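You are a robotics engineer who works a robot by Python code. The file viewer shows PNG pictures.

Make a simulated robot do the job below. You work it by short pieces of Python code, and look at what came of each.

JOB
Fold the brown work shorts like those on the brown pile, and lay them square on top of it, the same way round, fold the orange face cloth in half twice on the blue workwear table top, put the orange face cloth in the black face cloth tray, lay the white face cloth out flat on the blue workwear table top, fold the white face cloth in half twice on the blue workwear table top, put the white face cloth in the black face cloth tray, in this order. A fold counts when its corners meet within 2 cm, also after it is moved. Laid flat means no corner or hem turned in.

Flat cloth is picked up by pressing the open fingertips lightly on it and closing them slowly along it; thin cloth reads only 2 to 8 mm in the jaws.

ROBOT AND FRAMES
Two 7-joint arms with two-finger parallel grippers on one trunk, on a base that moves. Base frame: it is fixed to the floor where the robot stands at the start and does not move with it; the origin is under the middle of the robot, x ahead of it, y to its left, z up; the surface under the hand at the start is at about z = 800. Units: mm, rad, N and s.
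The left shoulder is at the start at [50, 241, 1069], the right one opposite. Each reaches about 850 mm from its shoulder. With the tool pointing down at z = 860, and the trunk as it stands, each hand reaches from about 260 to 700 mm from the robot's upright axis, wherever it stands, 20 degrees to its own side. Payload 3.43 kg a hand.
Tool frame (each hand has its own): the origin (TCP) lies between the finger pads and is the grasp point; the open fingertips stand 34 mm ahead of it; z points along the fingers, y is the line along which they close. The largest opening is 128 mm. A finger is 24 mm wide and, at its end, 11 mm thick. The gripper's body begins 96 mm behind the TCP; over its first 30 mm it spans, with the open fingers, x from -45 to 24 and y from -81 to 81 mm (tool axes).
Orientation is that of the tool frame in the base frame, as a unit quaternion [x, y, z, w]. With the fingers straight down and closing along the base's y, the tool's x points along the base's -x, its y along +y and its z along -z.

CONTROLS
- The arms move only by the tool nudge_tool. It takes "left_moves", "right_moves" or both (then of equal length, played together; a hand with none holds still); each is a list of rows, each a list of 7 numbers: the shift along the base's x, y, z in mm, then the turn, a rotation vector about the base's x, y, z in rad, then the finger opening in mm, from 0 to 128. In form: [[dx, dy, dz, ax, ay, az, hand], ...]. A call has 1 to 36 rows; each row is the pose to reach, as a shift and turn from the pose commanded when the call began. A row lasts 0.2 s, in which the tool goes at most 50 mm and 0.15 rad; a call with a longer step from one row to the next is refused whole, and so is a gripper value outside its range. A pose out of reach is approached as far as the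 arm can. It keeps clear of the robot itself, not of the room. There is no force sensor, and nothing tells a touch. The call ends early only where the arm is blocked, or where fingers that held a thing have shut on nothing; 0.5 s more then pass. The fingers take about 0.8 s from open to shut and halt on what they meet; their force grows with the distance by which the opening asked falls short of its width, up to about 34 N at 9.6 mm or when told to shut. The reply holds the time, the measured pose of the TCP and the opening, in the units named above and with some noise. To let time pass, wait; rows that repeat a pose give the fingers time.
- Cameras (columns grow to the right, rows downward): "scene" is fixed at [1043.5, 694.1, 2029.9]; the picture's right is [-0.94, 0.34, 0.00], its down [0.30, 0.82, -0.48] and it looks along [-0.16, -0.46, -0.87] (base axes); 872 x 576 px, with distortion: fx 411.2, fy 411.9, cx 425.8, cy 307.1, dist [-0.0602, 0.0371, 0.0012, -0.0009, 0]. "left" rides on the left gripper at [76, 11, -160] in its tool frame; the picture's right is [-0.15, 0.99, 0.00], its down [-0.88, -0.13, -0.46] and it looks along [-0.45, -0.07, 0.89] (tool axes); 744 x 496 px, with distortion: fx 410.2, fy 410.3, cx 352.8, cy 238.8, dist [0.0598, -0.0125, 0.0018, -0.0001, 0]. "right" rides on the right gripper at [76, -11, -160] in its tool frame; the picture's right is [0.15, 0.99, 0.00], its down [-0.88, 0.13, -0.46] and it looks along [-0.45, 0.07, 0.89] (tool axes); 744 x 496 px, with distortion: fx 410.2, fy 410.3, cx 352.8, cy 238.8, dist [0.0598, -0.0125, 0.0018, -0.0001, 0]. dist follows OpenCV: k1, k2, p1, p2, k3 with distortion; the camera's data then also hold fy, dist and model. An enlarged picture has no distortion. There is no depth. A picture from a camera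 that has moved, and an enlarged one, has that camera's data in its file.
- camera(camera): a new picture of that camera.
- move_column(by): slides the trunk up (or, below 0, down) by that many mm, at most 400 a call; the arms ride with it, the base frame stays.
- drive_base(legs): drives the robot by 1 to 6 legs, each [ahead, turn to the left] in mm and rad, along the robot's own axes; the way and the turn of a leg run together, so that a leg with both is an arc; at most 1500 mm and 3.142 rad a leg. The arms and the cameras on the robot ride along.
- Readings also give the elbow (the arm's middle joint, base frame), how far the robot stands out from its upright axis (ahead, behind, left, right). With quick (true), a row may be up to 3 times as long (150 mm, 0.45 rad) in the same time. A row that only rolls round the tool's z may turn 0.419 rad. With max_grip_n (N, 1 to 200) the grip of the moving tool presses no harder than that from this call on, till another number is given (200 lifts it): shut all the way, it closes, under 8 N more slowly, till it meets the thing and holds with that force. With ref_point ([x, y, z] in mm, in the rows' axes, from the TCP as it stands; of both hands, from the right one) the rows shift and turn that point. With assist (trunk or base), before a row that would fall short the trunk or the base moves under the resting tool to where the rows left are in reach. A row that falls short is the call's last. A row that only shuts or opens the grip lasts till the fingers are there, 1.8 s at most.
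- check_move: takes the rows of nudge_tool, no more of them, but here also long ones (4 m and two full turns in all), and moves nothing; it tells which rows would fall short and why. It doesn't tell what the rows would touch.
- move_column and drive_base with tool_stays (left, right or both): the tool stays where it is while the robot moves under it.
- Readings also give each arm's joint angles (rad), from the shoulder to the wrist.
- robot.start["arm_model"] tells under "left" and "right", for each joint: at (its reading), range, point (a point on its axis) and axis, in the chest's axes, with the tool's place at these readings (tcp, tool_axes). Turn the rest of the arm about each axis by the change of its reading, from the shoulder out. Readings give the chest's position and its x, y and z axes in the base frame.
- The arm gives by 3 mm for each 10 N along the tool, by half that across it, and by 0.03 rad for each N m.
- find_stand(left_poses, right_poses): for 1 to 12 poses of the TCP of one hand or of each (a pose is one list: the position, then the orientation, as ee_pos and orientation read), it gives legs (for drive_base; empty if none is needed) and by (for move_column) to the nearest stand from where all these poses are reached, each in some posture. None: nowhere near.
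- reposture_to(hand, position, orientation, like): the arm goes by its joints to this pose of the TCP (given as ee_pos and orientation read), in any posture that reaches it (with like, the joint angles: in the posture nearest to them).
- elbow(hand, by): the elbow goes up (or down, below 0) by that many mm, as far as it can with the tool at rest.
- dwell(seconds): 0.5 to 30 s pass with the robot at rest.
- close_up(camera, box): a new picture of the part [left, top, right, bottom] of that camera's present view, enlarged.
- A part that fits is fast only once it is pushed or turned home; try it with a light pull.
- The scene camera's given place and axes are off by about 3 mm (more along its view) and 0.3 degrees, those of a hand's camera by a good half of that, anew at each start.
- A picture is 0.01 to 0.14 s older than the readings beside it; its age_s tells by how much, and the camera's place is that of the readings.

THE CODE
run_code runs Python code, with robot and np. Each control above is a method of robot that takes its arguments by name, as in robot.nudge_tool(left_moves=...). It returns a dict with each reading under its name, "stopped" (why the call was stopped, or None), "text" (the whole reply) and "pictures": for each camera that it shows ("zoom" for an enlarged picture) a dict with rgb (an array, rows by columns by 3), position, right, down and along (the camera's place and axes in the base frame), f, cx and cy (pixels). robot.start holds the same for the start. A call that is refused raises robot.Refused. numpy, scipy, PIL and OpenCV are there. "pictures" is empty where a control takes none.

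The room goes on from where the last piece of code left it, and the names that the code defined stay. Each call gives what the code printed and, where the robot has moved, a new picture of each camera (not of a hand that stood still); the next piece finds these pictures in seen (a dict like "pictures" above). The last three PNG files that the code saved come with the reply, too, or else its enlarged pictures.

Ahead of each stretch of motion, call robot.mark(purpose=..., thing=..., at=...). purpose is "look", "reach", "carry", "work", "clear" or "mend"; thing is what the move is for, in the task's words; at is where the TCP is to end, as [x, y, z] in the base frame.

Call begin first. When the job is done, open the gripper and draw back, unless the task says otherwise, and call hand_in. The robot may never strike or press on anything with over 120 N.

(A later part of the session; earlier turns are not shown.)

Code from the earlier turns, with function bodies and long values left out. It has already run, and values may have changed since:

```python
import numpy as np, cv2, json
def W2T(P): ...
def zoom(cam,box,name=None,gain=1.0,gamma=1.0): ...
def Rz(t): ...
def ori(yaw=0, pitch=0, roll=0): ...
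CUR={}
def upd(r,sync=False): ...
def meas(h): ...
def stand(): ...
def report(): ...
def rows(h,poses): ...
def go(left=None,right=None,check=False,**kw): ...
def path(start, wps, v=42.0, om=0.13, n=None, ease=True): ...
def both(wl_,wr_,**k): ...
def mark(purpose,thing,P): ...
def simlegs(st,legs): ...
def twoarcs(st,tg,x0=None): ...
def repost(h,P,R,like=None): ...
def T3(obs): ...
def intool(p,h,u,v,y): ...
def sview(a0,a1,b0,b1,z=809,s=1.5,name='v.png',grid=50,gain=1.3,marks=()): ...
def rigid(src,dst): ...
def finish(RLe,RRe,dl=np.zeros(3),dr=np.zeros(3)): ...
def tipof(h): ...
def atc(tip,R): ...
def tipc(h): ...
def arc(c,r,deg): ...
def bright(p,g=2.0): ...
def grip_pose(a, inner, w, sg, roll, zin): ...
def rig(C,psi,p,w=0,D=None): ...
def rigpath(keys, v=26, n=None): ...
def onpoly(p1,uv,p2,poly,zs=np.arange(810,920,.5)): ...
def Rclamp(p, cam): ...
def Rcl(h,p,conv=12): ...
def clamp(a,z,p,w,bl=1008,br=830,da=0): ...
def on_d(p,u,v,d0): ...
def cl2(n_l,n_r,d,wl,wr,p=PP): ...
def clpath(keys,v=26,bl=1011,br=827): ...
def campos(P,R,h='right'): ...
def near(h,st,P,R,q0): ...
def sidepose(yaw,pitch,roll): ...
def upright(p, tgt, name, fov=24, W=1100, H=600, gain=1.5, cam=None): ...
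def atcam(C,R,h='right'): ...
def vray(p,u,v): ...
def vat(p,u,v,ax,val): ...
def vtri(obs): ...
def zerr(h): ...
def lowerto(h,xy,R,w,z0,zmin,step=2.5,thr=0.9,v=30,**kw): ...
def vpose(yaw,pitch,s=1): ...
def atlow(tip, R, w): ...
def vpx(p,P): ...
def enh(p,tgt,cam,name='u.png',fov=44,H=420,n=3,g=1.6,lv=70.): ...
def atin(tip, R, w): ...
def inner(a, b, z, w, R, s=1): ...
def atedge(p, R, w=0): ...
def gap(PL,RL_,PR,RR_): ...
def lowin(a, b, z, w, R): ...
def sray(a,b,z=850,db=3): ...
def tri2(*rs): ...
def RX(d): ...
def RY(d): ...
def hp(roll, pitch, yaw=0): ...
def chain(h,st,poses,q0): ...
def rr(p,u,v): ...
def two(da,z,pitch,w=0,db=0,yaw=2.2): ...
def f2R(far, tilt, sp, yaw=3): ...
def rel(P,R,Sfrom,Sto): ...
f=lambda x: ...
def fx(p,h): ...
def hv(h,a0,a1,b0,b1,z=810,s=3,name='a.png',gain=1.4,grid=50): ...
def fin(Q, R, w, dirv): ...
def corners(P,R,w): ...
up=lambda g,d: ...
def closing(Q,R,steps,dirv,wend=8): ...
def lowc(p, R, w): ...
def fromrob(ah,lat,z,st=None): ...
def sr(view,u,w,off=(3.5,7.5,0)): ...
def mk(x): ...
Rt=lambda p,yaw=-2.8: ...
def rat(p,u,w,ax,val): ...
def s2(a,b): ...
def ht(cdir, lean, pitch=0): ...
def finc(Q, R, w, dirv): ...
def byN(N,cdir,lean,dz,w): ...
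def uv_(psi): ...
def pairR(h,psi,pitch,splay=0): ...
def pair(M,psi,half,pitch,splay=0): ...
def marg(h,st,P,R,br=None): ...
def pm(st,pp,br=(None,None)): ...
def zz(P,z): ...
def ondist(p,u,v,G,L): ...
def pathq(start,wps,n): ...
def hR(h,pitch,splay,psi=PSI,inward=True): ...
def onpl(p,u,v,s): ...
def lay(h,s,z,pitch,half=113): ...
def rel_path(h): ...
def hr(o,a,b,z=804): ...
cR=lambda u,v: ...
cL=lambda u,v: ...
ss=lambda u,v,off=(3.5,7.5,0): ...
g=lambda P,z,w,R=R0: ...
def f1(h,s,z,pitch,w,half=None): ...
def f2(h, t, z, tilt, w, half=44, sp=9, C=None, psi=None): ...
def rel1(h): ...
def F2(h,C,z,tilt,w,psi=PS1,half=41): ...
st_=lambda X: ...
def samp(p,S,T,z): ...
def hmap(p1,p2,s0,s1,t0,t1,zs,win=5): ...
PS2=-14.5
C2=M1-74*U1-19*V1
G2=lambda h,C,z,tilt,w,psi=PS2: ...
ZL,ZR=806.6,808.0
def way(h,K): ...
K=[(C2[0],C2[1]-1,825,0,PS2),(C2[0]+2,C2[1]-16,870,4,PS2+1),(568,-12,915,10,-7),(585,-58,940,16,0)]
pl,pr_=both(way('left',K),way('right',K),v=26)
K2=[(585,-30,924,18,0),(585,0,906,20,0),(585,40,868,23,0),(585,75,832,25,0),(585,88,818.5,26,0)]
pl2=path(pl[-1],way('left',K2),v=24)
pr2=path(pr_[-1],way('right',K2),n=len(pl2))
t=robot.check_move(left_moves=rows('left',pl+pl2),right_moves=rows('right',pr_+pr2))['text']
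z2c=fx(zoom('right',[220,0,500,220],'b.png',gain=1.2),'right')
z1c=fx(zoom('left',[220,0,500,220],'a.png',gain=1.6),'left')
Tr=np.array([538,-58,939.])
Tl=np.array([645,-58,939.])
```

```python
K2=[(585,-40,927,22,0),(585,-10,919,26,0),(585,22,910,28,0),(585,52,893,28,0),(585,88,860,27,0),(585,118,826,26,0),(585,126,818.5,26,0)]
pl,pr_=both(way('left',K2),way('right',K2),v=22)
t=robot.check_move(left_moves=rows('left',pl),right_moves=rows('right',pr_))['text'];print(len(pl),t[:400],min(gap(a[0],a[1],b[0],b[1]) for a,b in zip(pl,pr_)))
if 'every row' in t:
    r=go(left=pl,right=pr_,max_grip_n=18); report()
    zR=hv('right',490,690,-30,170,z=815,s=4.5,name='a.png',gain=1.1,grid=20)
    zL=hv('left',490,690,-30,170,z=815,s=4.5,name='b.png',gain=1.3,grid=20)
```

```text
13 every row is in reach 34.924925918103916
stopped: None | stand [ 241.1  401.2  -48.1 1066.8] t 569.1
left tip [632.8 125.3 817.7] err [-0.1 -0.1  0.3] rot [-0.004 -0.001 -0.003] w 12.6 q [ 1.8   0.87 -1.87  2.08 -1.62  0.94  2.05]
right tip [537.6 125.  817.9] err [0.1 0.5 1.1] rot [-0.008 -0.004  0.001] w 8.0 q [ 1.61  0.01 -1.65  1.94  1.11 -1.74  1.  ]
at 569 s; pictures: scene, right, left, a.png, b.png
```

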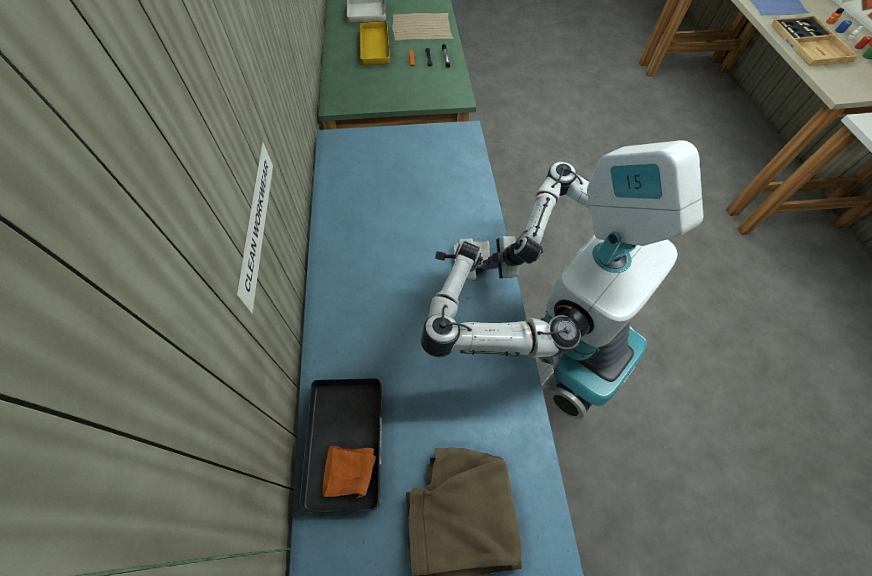

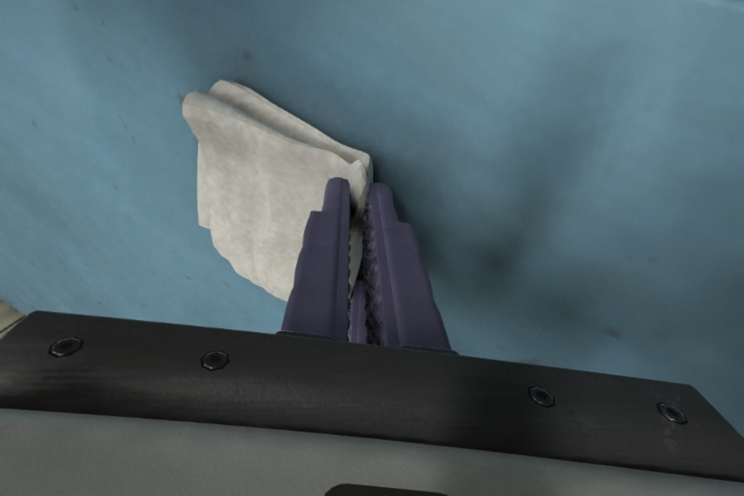

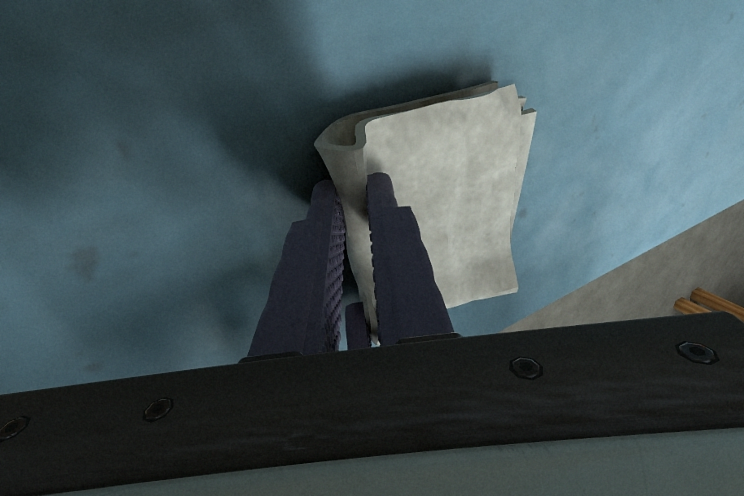

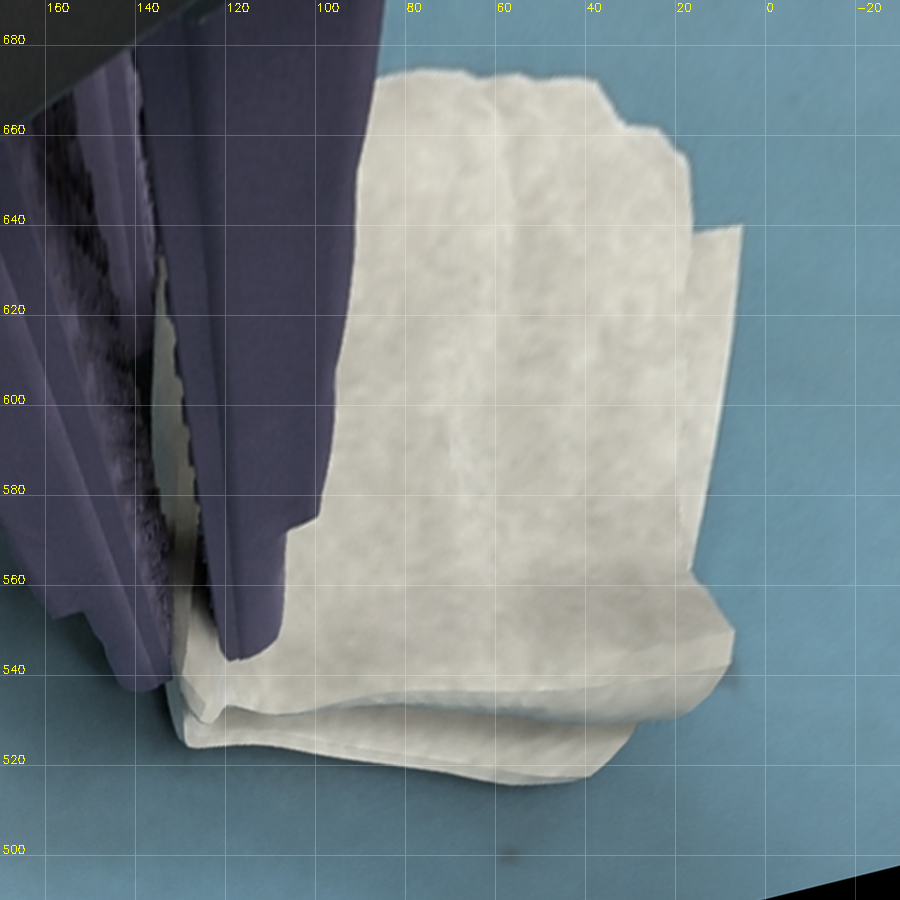

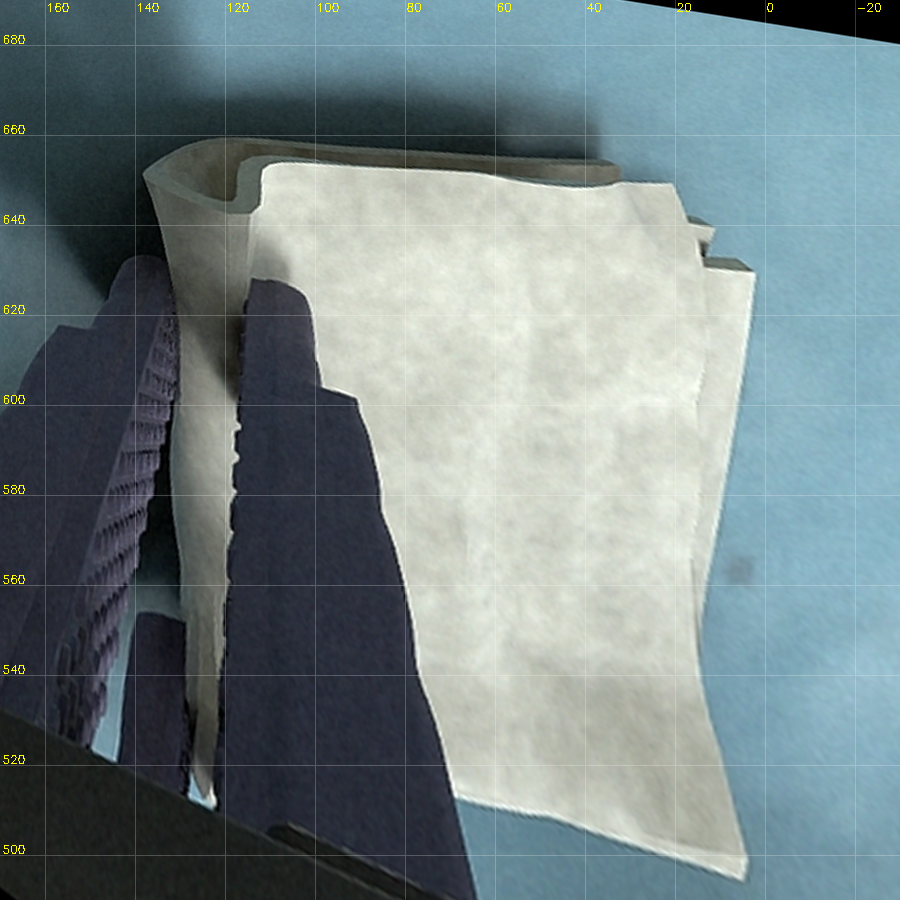

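```python
z1c=fx(zoom('left',[455,60,555,140],'a.png',gain=1.9,gamma=.8),'left')
z2c=fx(zoom('right',[170,65,290,150],'b.png',gain=1.4,gamma=.9),'right')
print(W2T(z1c['position']),W2T(z2c['position']))
```

```text
[713.1282074  195.34689573 985.69735   ] [417.53057365 190.49114266 975.14065   ]
at 569 s; pictures: a.png, b.png
```

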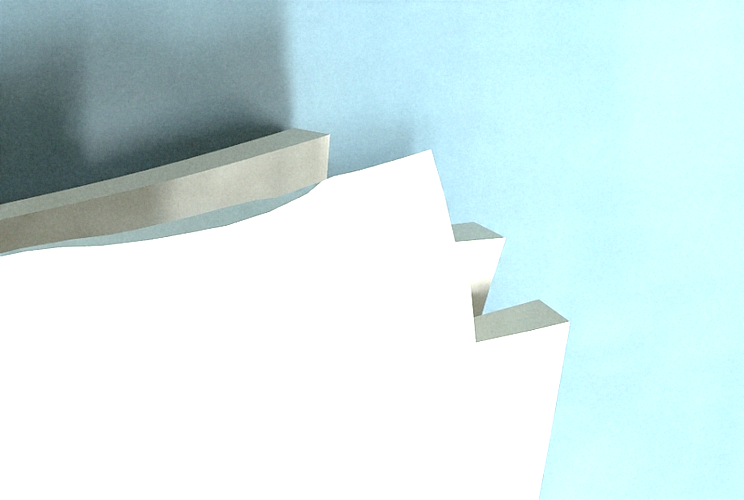

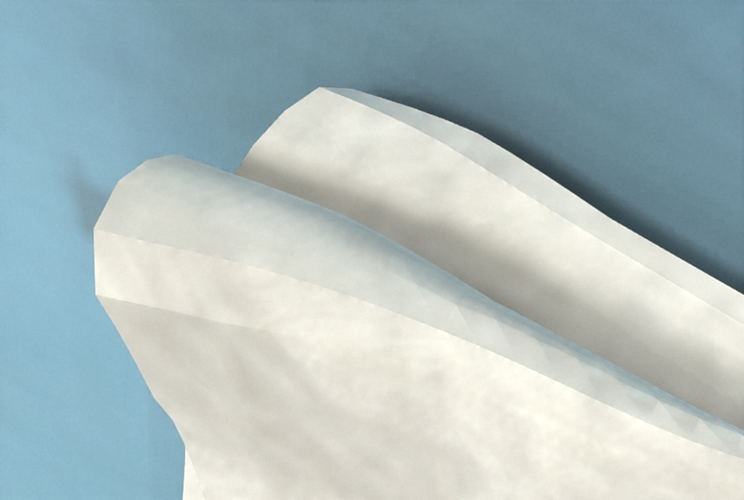

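```python
oR=W2T(zR['position'])
cR=lambda u,v:(690-v/4.5,170-u/4.5)
print('L1',tri2(rr(z1c,430,150),hr(oR,*cR(688,157),815)),tri2(rr(z1c,430,150),hr(oR,*cR(660,130),815)))
print('L2',tri2(rr(z1c,569,322),hr(oR,*cR(743,225),815)))
for z_ in (809,812,815): print('L3',rat(z1c,504,238,2,z_))
for z_ in (804,806,808): print('L4',rat(z1c,330,135,2,z_))
print('upper crease end',tri2(hr(W2T(zL['position']),690-878/4.5,170-746/4.5,815),rr(z2c,95,232)))
for z_ in (810,815,820): print('lower crease end',rat(z2c,322,88,2,z_))
```

```text
L1 (array([649.7,  21.8, 817.9]), [1.1, 1.1]) (array([651.8,  29. , 821.9]), [1.1, 1.1])
L2 (array([632.5,  10.4, 821.1]), [1.0, 1.0])
L3 [636.5   4.4 809. ]
L3 [637.8   7.7 812. ]
L3 [639.1  10.9 815. ]
L4 [648.9  21.2 804. ]
L4 [649.6  23.1 806. ]
L4 [650.3  25.  808. ]
upper crease end (array([525.6,  32. , 837.9]), [1.5, 1.5])
lower crease end [520.6  34.7 810. ]
lower crease end [517.5  39.4 815. ]
lower crease end [514.4  44.1 820. ]
at 569 s; pictures: none, as the robot has not moved
```

```python
Bv=np.array([0,1.,0])
def rel2(h):
    P,R,_=CUR[h]; w0=12 if h=='left' else 8; y=R[:,1]*np.sign(R[:,1]@Bv); Q=P+34*R[:,2]+y*w0/2
    return [fin(Q+2*Bv,R,w0+8,Bv),fin(Q+8*Bv+[0,0,-1],R,w0+22,Bv),fin(Q+18*Bv+[0,0,2],R,w0+34,Bv),fin(Q+24*Bv+[0,0,14],R,w0+38,Bv)]
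aL=rel2('left');aR=rel2('right')
Rd=ori(135,0)
wL=[up(aL[-1],(2,4,32)),(atc((632,32,872),Rd),Rd,56)]
Rr_=pairR('right',-90,0,12)
wR=[up(aR[-1],(-6,4,34)),(atc((490,30,900),pairR('right',-90,10,16)),pairR('right',-90,10,16),46),(atc((490,-95,905),Rr_),Rr_,46)]
n=max(len(path(aL[-1],wL,v=36)),len(path(aR[-1],wR,v=40)))
pl=aL+path(aL[-1],wL,n=n);pr_=aR+path(aR[-1],wR,n=n)
gs=[round(gap(a[0],a[1],b[0],b[1])) for a,b in zip(pl,pr_)]
print(len(pl),len(pr_),gs,[round(float(corners(*p)[:,2].min()),1) for p in pl[:7]],[round(float(corners(*p)[:,2].min()),1) for p in pr_[:7]],Rd[:,0].round(2))
t=robot.check_move(left_moves=rows('left',pl),right_moves=rows('right',pr_))['text'];print(t[:500])
if 'every row' in t and min(gs)>30:
    mark('clear','white face cloth',pl[-1][0])
    r=go(left=pl,right=pr_,max_grip_n=200); report()
    zR=hv('right',490,690,-30,170,z=815,s=4.5,name='a.png',gain=1.0,grid=20)
    zL=hv('left',490,690,-30,170,z=815,s=4.5,name='b.png',gain=1.2,grid=20)
```

```text
13 13 [35, 35, 35, 35, 41, 47, 58, 69, 70, 62, 53, 46, 42] [809.9, 808.9, 811.9, 823.9, 854.8, 857.5, 859.5] [810.3, 809.3, 812.3, 824.3, 852.9, 866.8, 877.3] [ 0.71 -0.71  0.  ]
every row is in reach
stopped: None | stand [ 241.1  401.2  -48.1 1066.6] t 572.4
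left tip [632.6  31.9 871.8] err [ 0.6 -0.1 -0.2] rot [0.001 0.002 0.002] w 55.6 q [ 1.84  0.18 -1.77  1.17 -1.27  1.54  1.01]
right tip [478.2 -95.1 902.4] err [-0.1 -0.1 -0.1] rot [0.005 0.004 0.002] w 46.2 q [ 1.69  0.64 -1.42  1.55  1.65 -1.59  0.08]
at 572 s; pictures: scene, right, left, a.png, b.png
```

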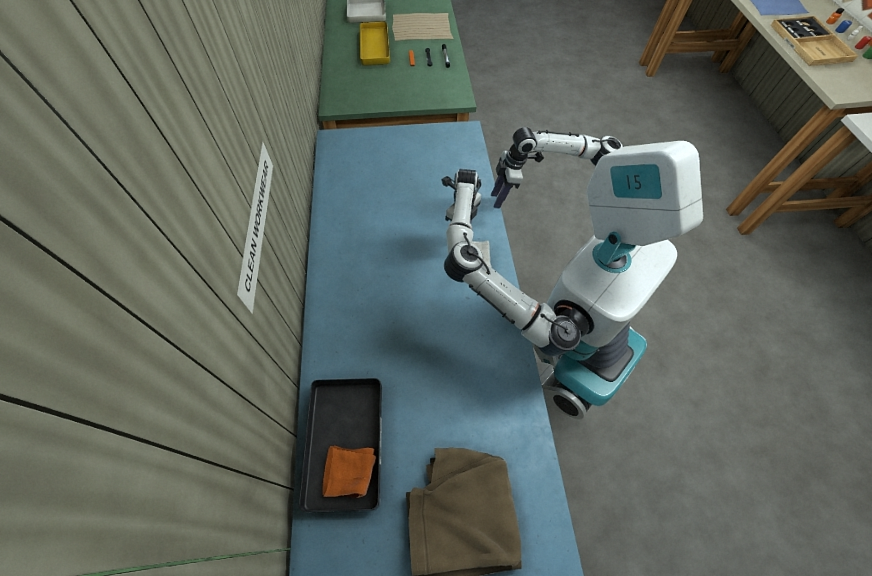

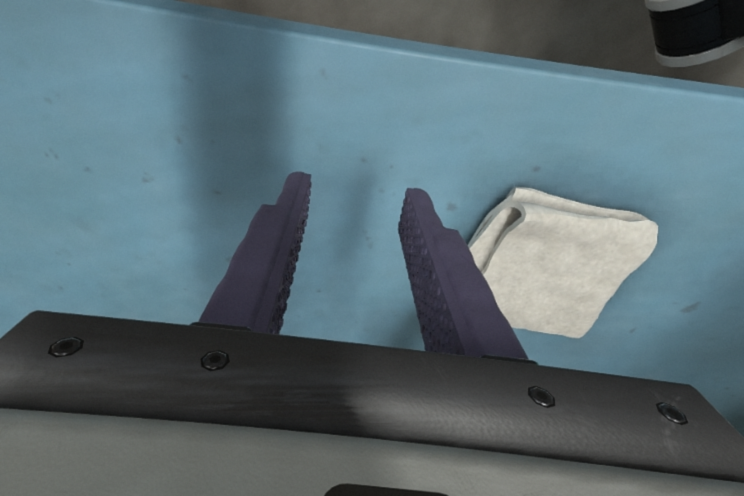

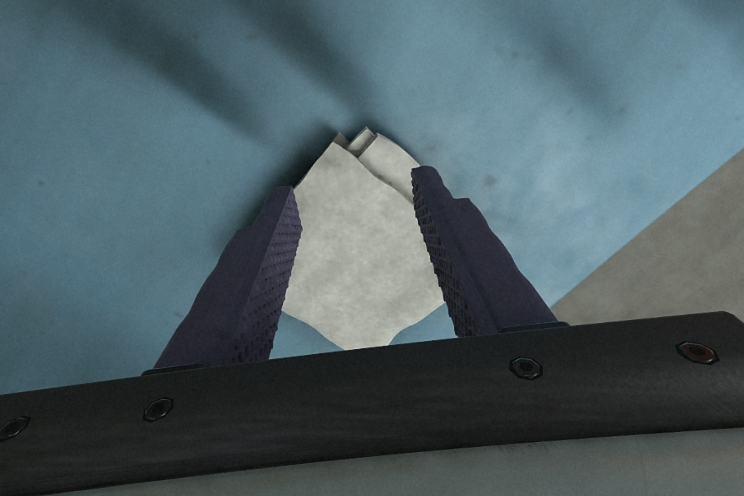

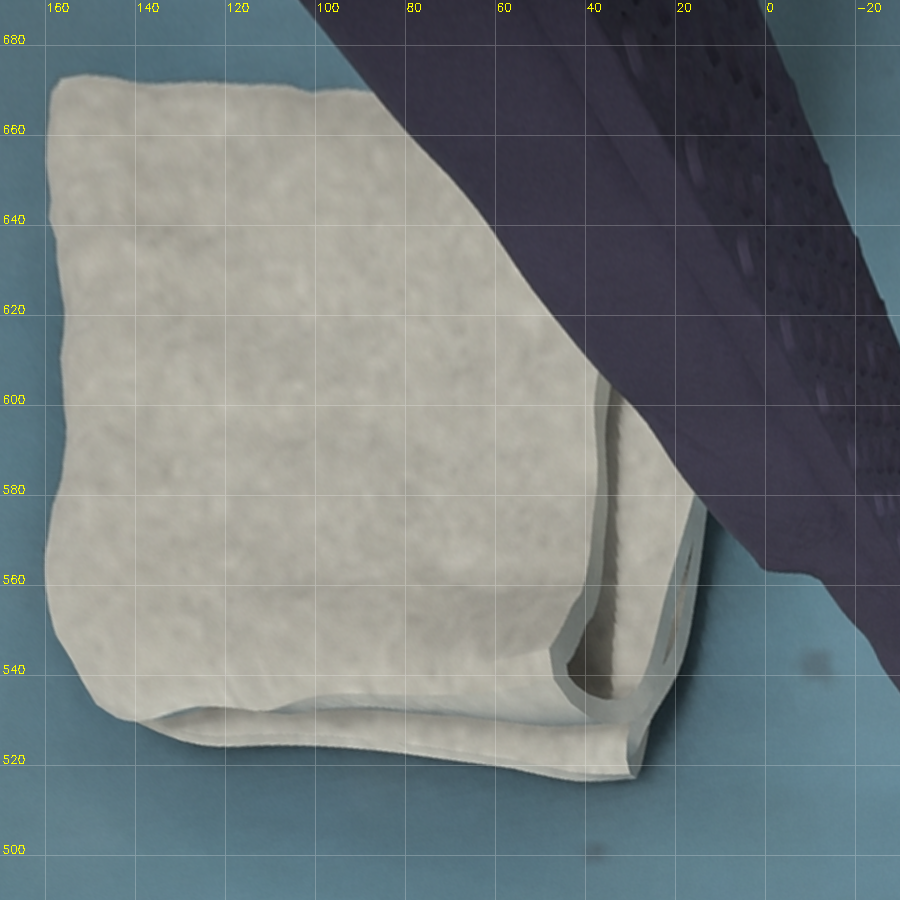

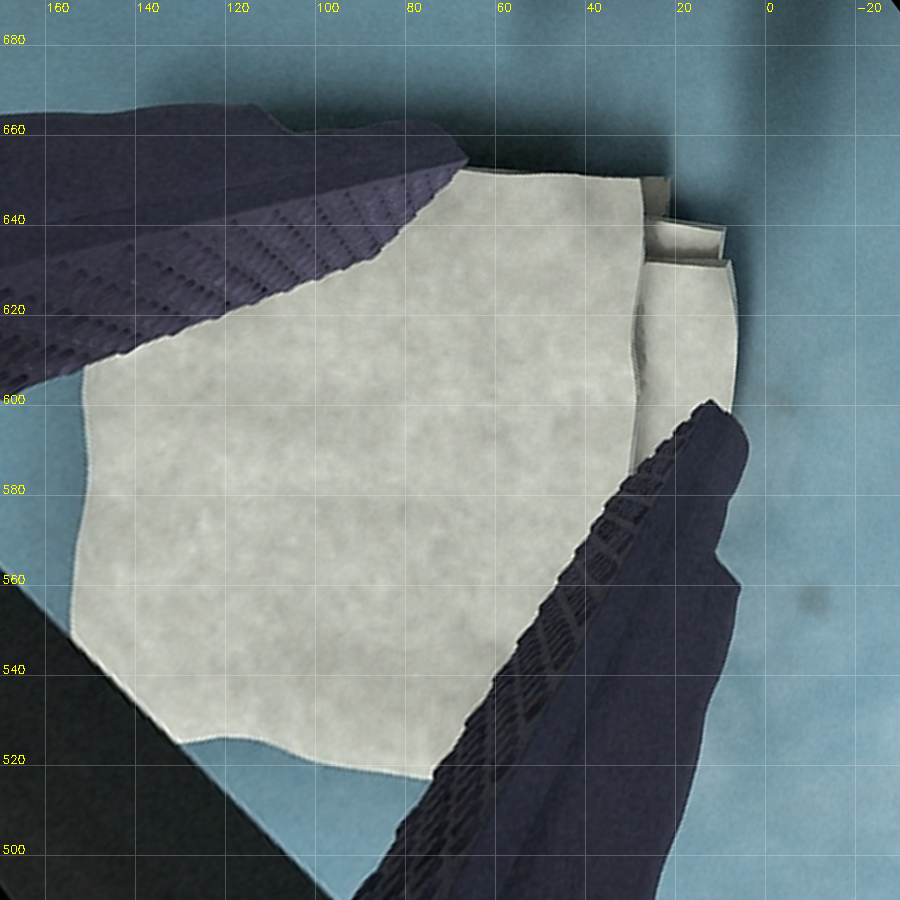

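```python
cdir=np.array([1,1,0])/2**.5; odir=np.array([1,-1,0])/2**.5
Rq=pairR('left',-135,0,8); print(Rq.round(2))
def dg(Mid,z,w,R=Rq):
    return (np.r_[Mid[:2],z]+12*R[:,0]-34*R[:,2],R,w)
A0=np.array([604,17.5,0]);B0=np.array([645,58.5,0]); Mid=(A0+B0)/2
pl=path(CUR['left'],[dg(Mid,826,58)],v=24)+[dg(Mid,815,58),dg(Mid,809,58),dg(Mid,806.4,58)]
t=robot.check_move(left_moves=rows('left',pl))['text'];print(len(pl),t[:300],min(gap(a[0],a[1],*CUR['right'][:2]) for a in pl))
if 'every row' in t:
    mark('mend','white face cloth',pl[-1][0])
    r=go(left=pl); report()
    zL=hv('left',570,680,-15,95,z=810,s=8,name='b.png',gain=1.2,grid=10)
```

```text
[[ 0.7  -0.71 -0.1 ]
 [-0.7  -0.71  0.1 ]
 [-0.14  0.   -0.99]]
6 every row is in reach 49.23786800647986
stopped: None | stand [ 241.1  401.2  -48.1 1066.6] t 574.5
left tip [640.7  21.3 804.9] err [-0.6  0.1  1.8] rot [ 0.004 -0.002 -0.003] w 58.0 q [ 1.69  0.09 -1.79  0.93 -1.25  1.57  0.87]
right tip [477.9 -94.9 902.5] err [-0.3  0.1  0. ] rot [0.003 0.004 0.002] w 46.2 q [ 1.69  0.64 -1.42  1.55  1.65 -1.59  0.08]
at 575 s; pictures: scene, left, b.png
```

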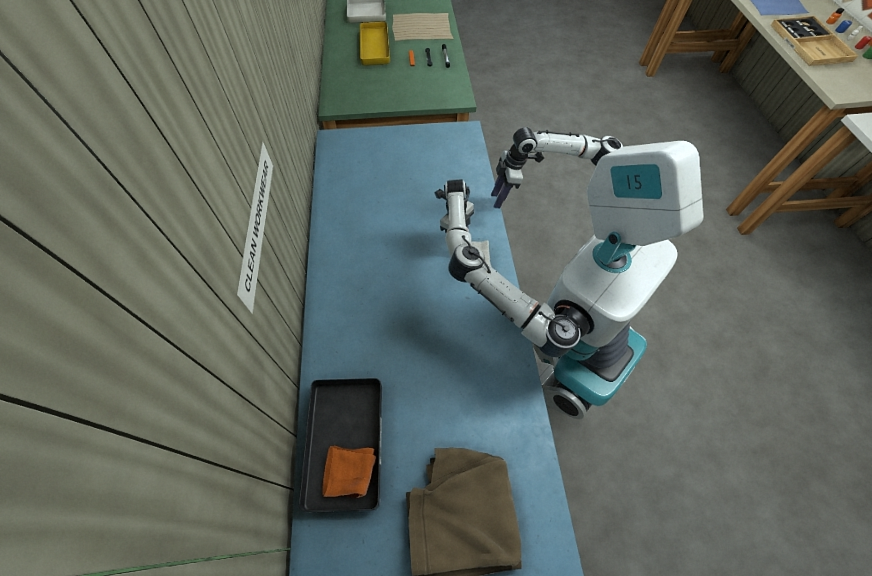

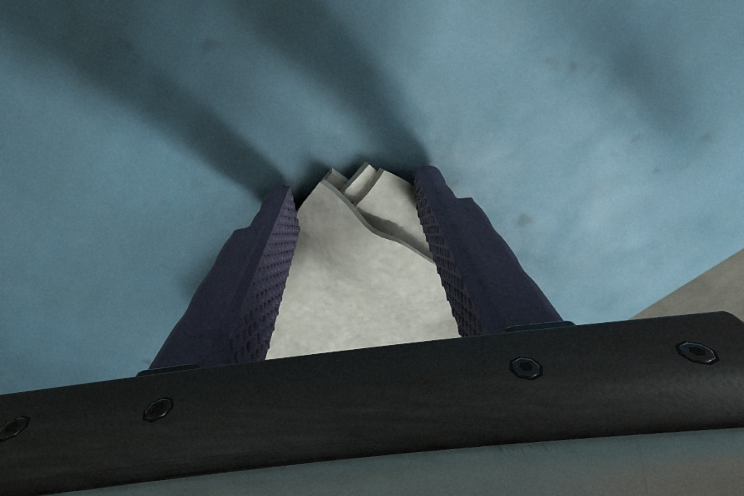

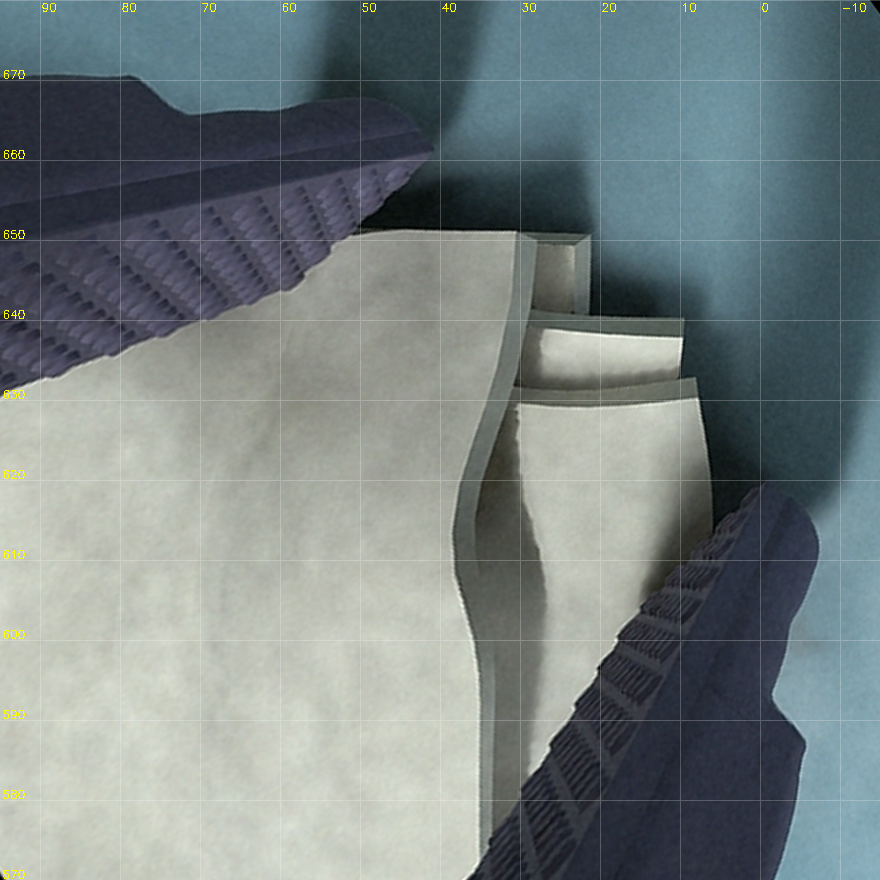

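```python
pl=[dg(Mid+odir*d,806.4,w) for d,w in ((1.8,54),(3.6,49),(5.4,44),(7.2,40))]
r=go(left=pl); report()
zL=hv('left',570,680,-15,95,z=810,s=8,name='b.png',gain=1.2,grid=10)
zR=hv('right',490,690,-30,170,z=815,s=4.5,name='a.png',gain=1.0,grid=20)
```

```text
stopped: None | stand [ 241.1  401.2  -48.1 1066.6] t 575.7
left tip [645.4  16.8 804.5] err [-1.   0.7  1.4] rot [ 0.004 -0.002 -0.003] w 40.1 q [ 1.68  0.07 -1.79  0.88 -1.25  1.58  0.84]
right tip [477.9 -94.9 902.7] err [-0.3  0.1  0.2] rot [0.003 0.004 0.002] w 46.2 q [ 1.69  0.64 -1.42  1.55  1.65 -1.59  0.08]
at 576 s; pictures: scene, left, b.png, a.png
```

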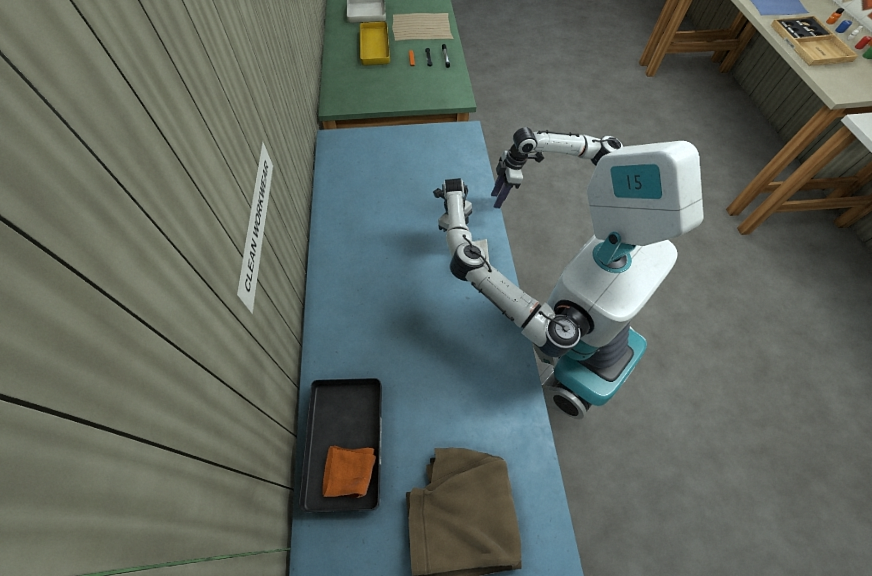

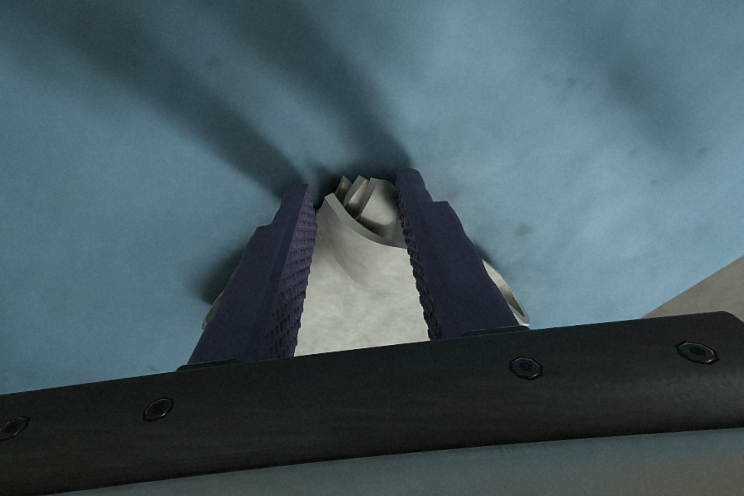

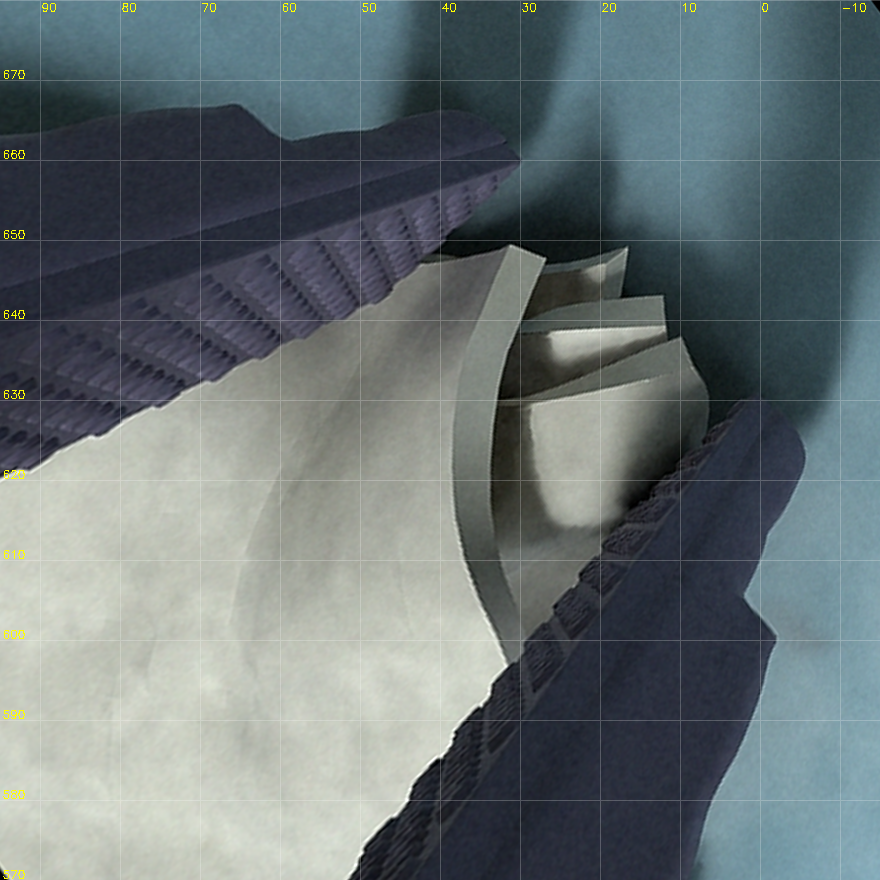

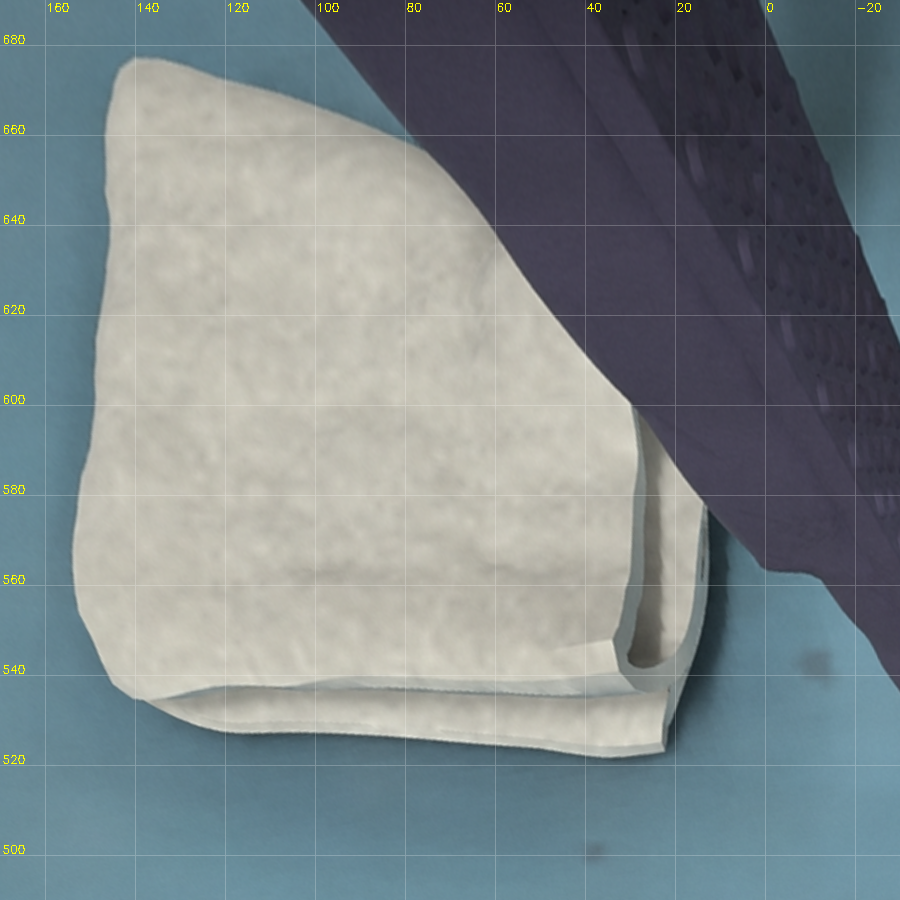

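```python
M_=Mid+odir*7.2
pl=[dg(M_,811,40),dg(M_,822,43),dg(M_+odir*2,842,50),dg(M_+odir*2,858,58)]
r=go(left=pl); report()
zL2=hv('left',570,680,-15,95,z=815,s=8,name='b.png',gain=1.2,grid=10)
zR2=hv('right',490,690,-30,170,z=815,s=4.5,name='a.png',gain=1.0,grid=20)
print(W2T(zL2['position']))
```

```text
stopped: None | stand [ 241.1  401.2  -48.1 1066.5] t 577.0
left tip [647.6  14.8 855.1] err [-0.2  0.1  0.4] rot [-0.    -0.001 -0.002] w 58.2 q [ 1.76  0.06 -1.76  0.84 -1.22  1.66  0.82]
right tip [478.3 -95.  902.5] err [ 0. -0.  0.] rot [0.003 0.004 0.002] w 46.2 q [ 1.69  0.64 -1.42  1.55  1.65 -1.59  0.08]
[ 700.78312898  -54.28396084 1033.78945   ]
at 577 s; pictures: scene, left, b.png, a.png
```

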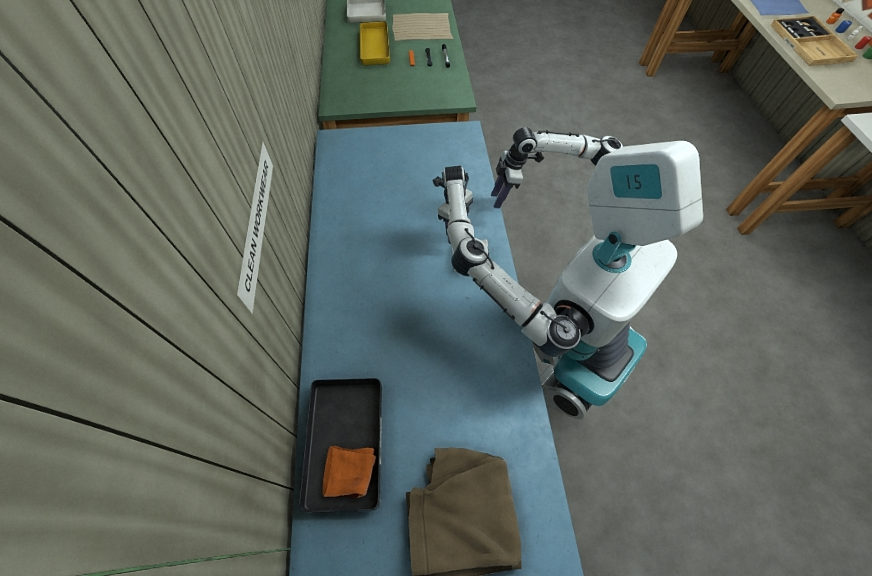

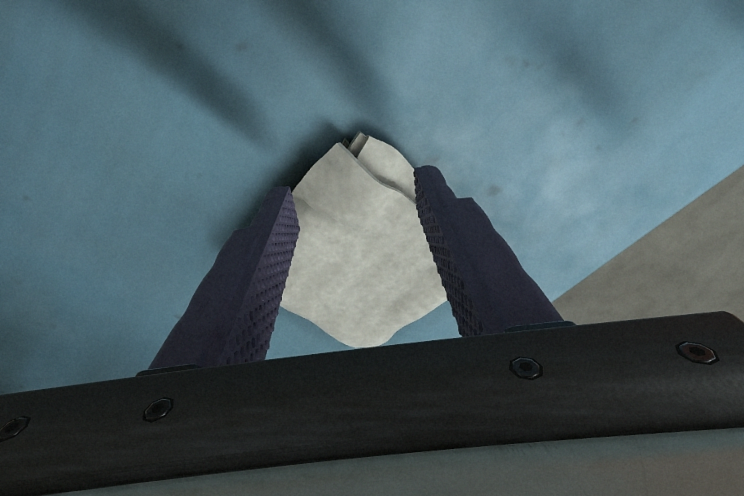

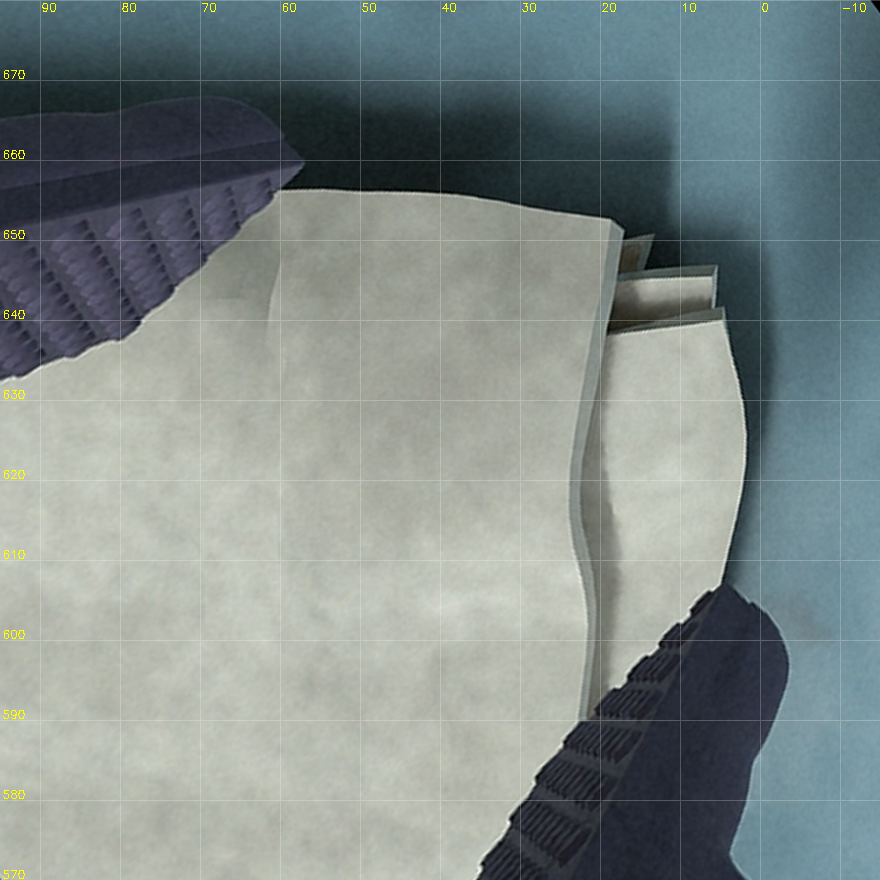

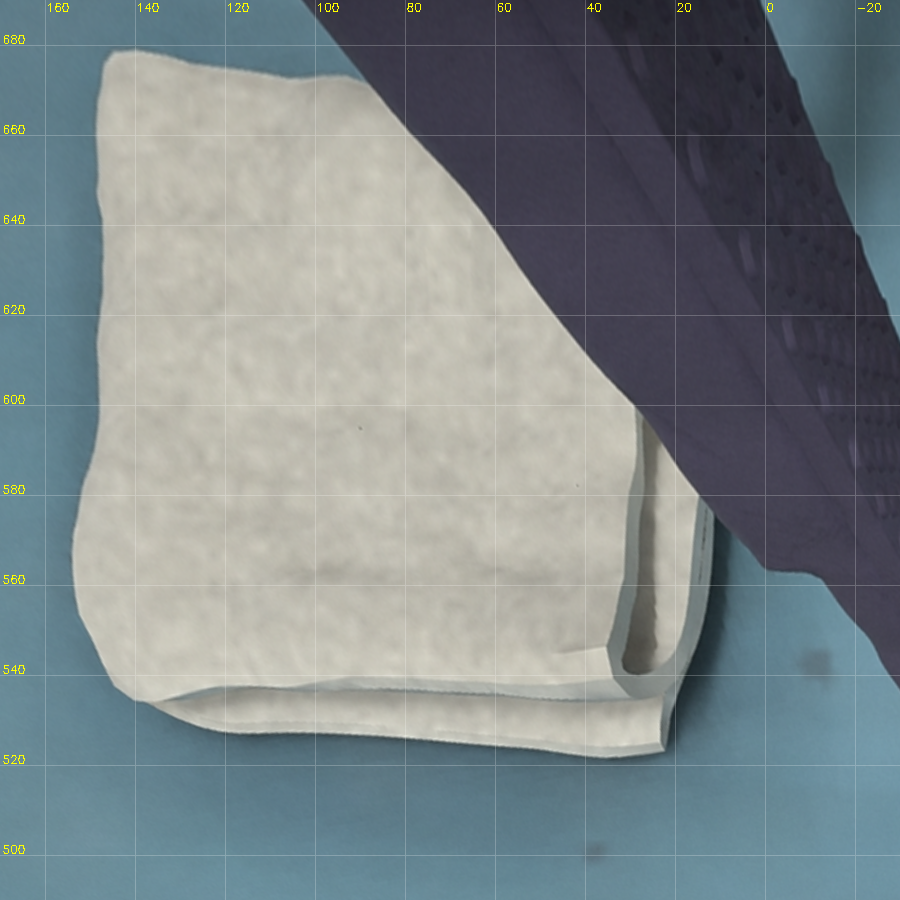

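```python
A_v=np.array([1,0,0.]); PT=-3.
Qp=np.array([568,62,814.3])
def pk_(w,tilt,dz=0,Q=None,yaw=PT,cmd=None):
    R=hp(90,tilt,yaw); P,_,_=fin((Qp if Q is None else Q)+np.array([0,0,dz]),R,w,A_v); return (P,R,w if cmd is None else cmd)
Rr2=Rz(np.radians(-25))@pairR('right',-90,0,20)
wR=[(atc((380,-110,935),Rz(np.radians(-12))@pairR('right',-90,0,14)),Rz(np.radians(-12))@pairR('right',-90,0,14),46)]
Rr2=hp(0,15,-35); wR=[(atc(fromrob(380,-330,950),Rr2),Rr2,46)]
wl_=[pk_(58,6,48,Qp+[22,-10,0],PT+12),pk_(58,11,24)]
pl,pr_=both(wl_,wR,v=32)
pl+=[pk_(58,11,10),pk_(58,11,3),pk_(58,11,0)]; prr=pr_+[pr_[-1]]*3
gs=[round(gap(a[0],a[1],b[0],b[1])) for a,b in zip(pl,prr)]
t=robot.check_move(left_moves=rows('left',pl),right_moves=rows('right',prr))['text'];print(len(pl),t[:400],gs,[round(float(corners(*p)[:,2].min()),1) for p in pl],fromrob(380,-330,950))
```

```text
12 every row is in reach [66, 73, 86, 104, 117, 130, 145, 167, 189, 198, 202, 204] [855.5, 856.1, 856.4, 856.3, 855.9, 855.4, 851.8, 838.5, 825.1, 811.1, 804.1, 801.1] [ 249.25356082 -102.02313087  950.        ]
at 577 s; pictures: scene
```

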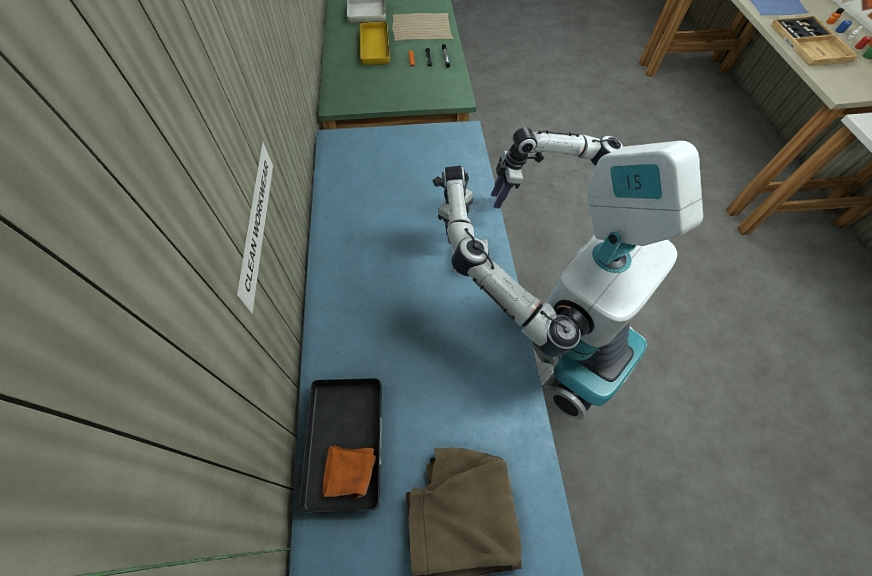

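```python
mark('reach','white face cloth',pl[-1][0])
r=go(left=pl[:-3],right=prr[:-3]); report()
zL3=hv('left',490,690,-30,170,z=815,s=4.5,name='b.png',gain=1.2,grid=20)
zc=fx(zoom('left',[150,60,300,190],'a.png',gain=1.4),'left'); print(W2T(zc['position']))
z=sview(490,690,-30,170,z=815,s=4.5,name='v.png',grid=20,gain=1.1)
```

```text
stopped: None | stand [ 241.1  401.2  -48.1 1066.4] t 579.2
left tip [539.7  64.2 832.9] err [0.1 0.7 0.2] rot [-0.004  0.002 -0.001] w 58.2 q [ 1.86  0.09 -1.8   1.56 -1.43  1.49  0.65]
right tip [240.1 -94.7 946.7] err [ 0.4  0.6 -0.2] rot [-0.005 -0.     0.006] w 46.2 q [ 1.81  1.4  -1.28  2.19  1.76 -1.75  0.59]
[ 489.12957565   -6.47881041 1016.7546    ]
at 579 s; pictures: scene, right, left, b.png, a.png, v.png
```

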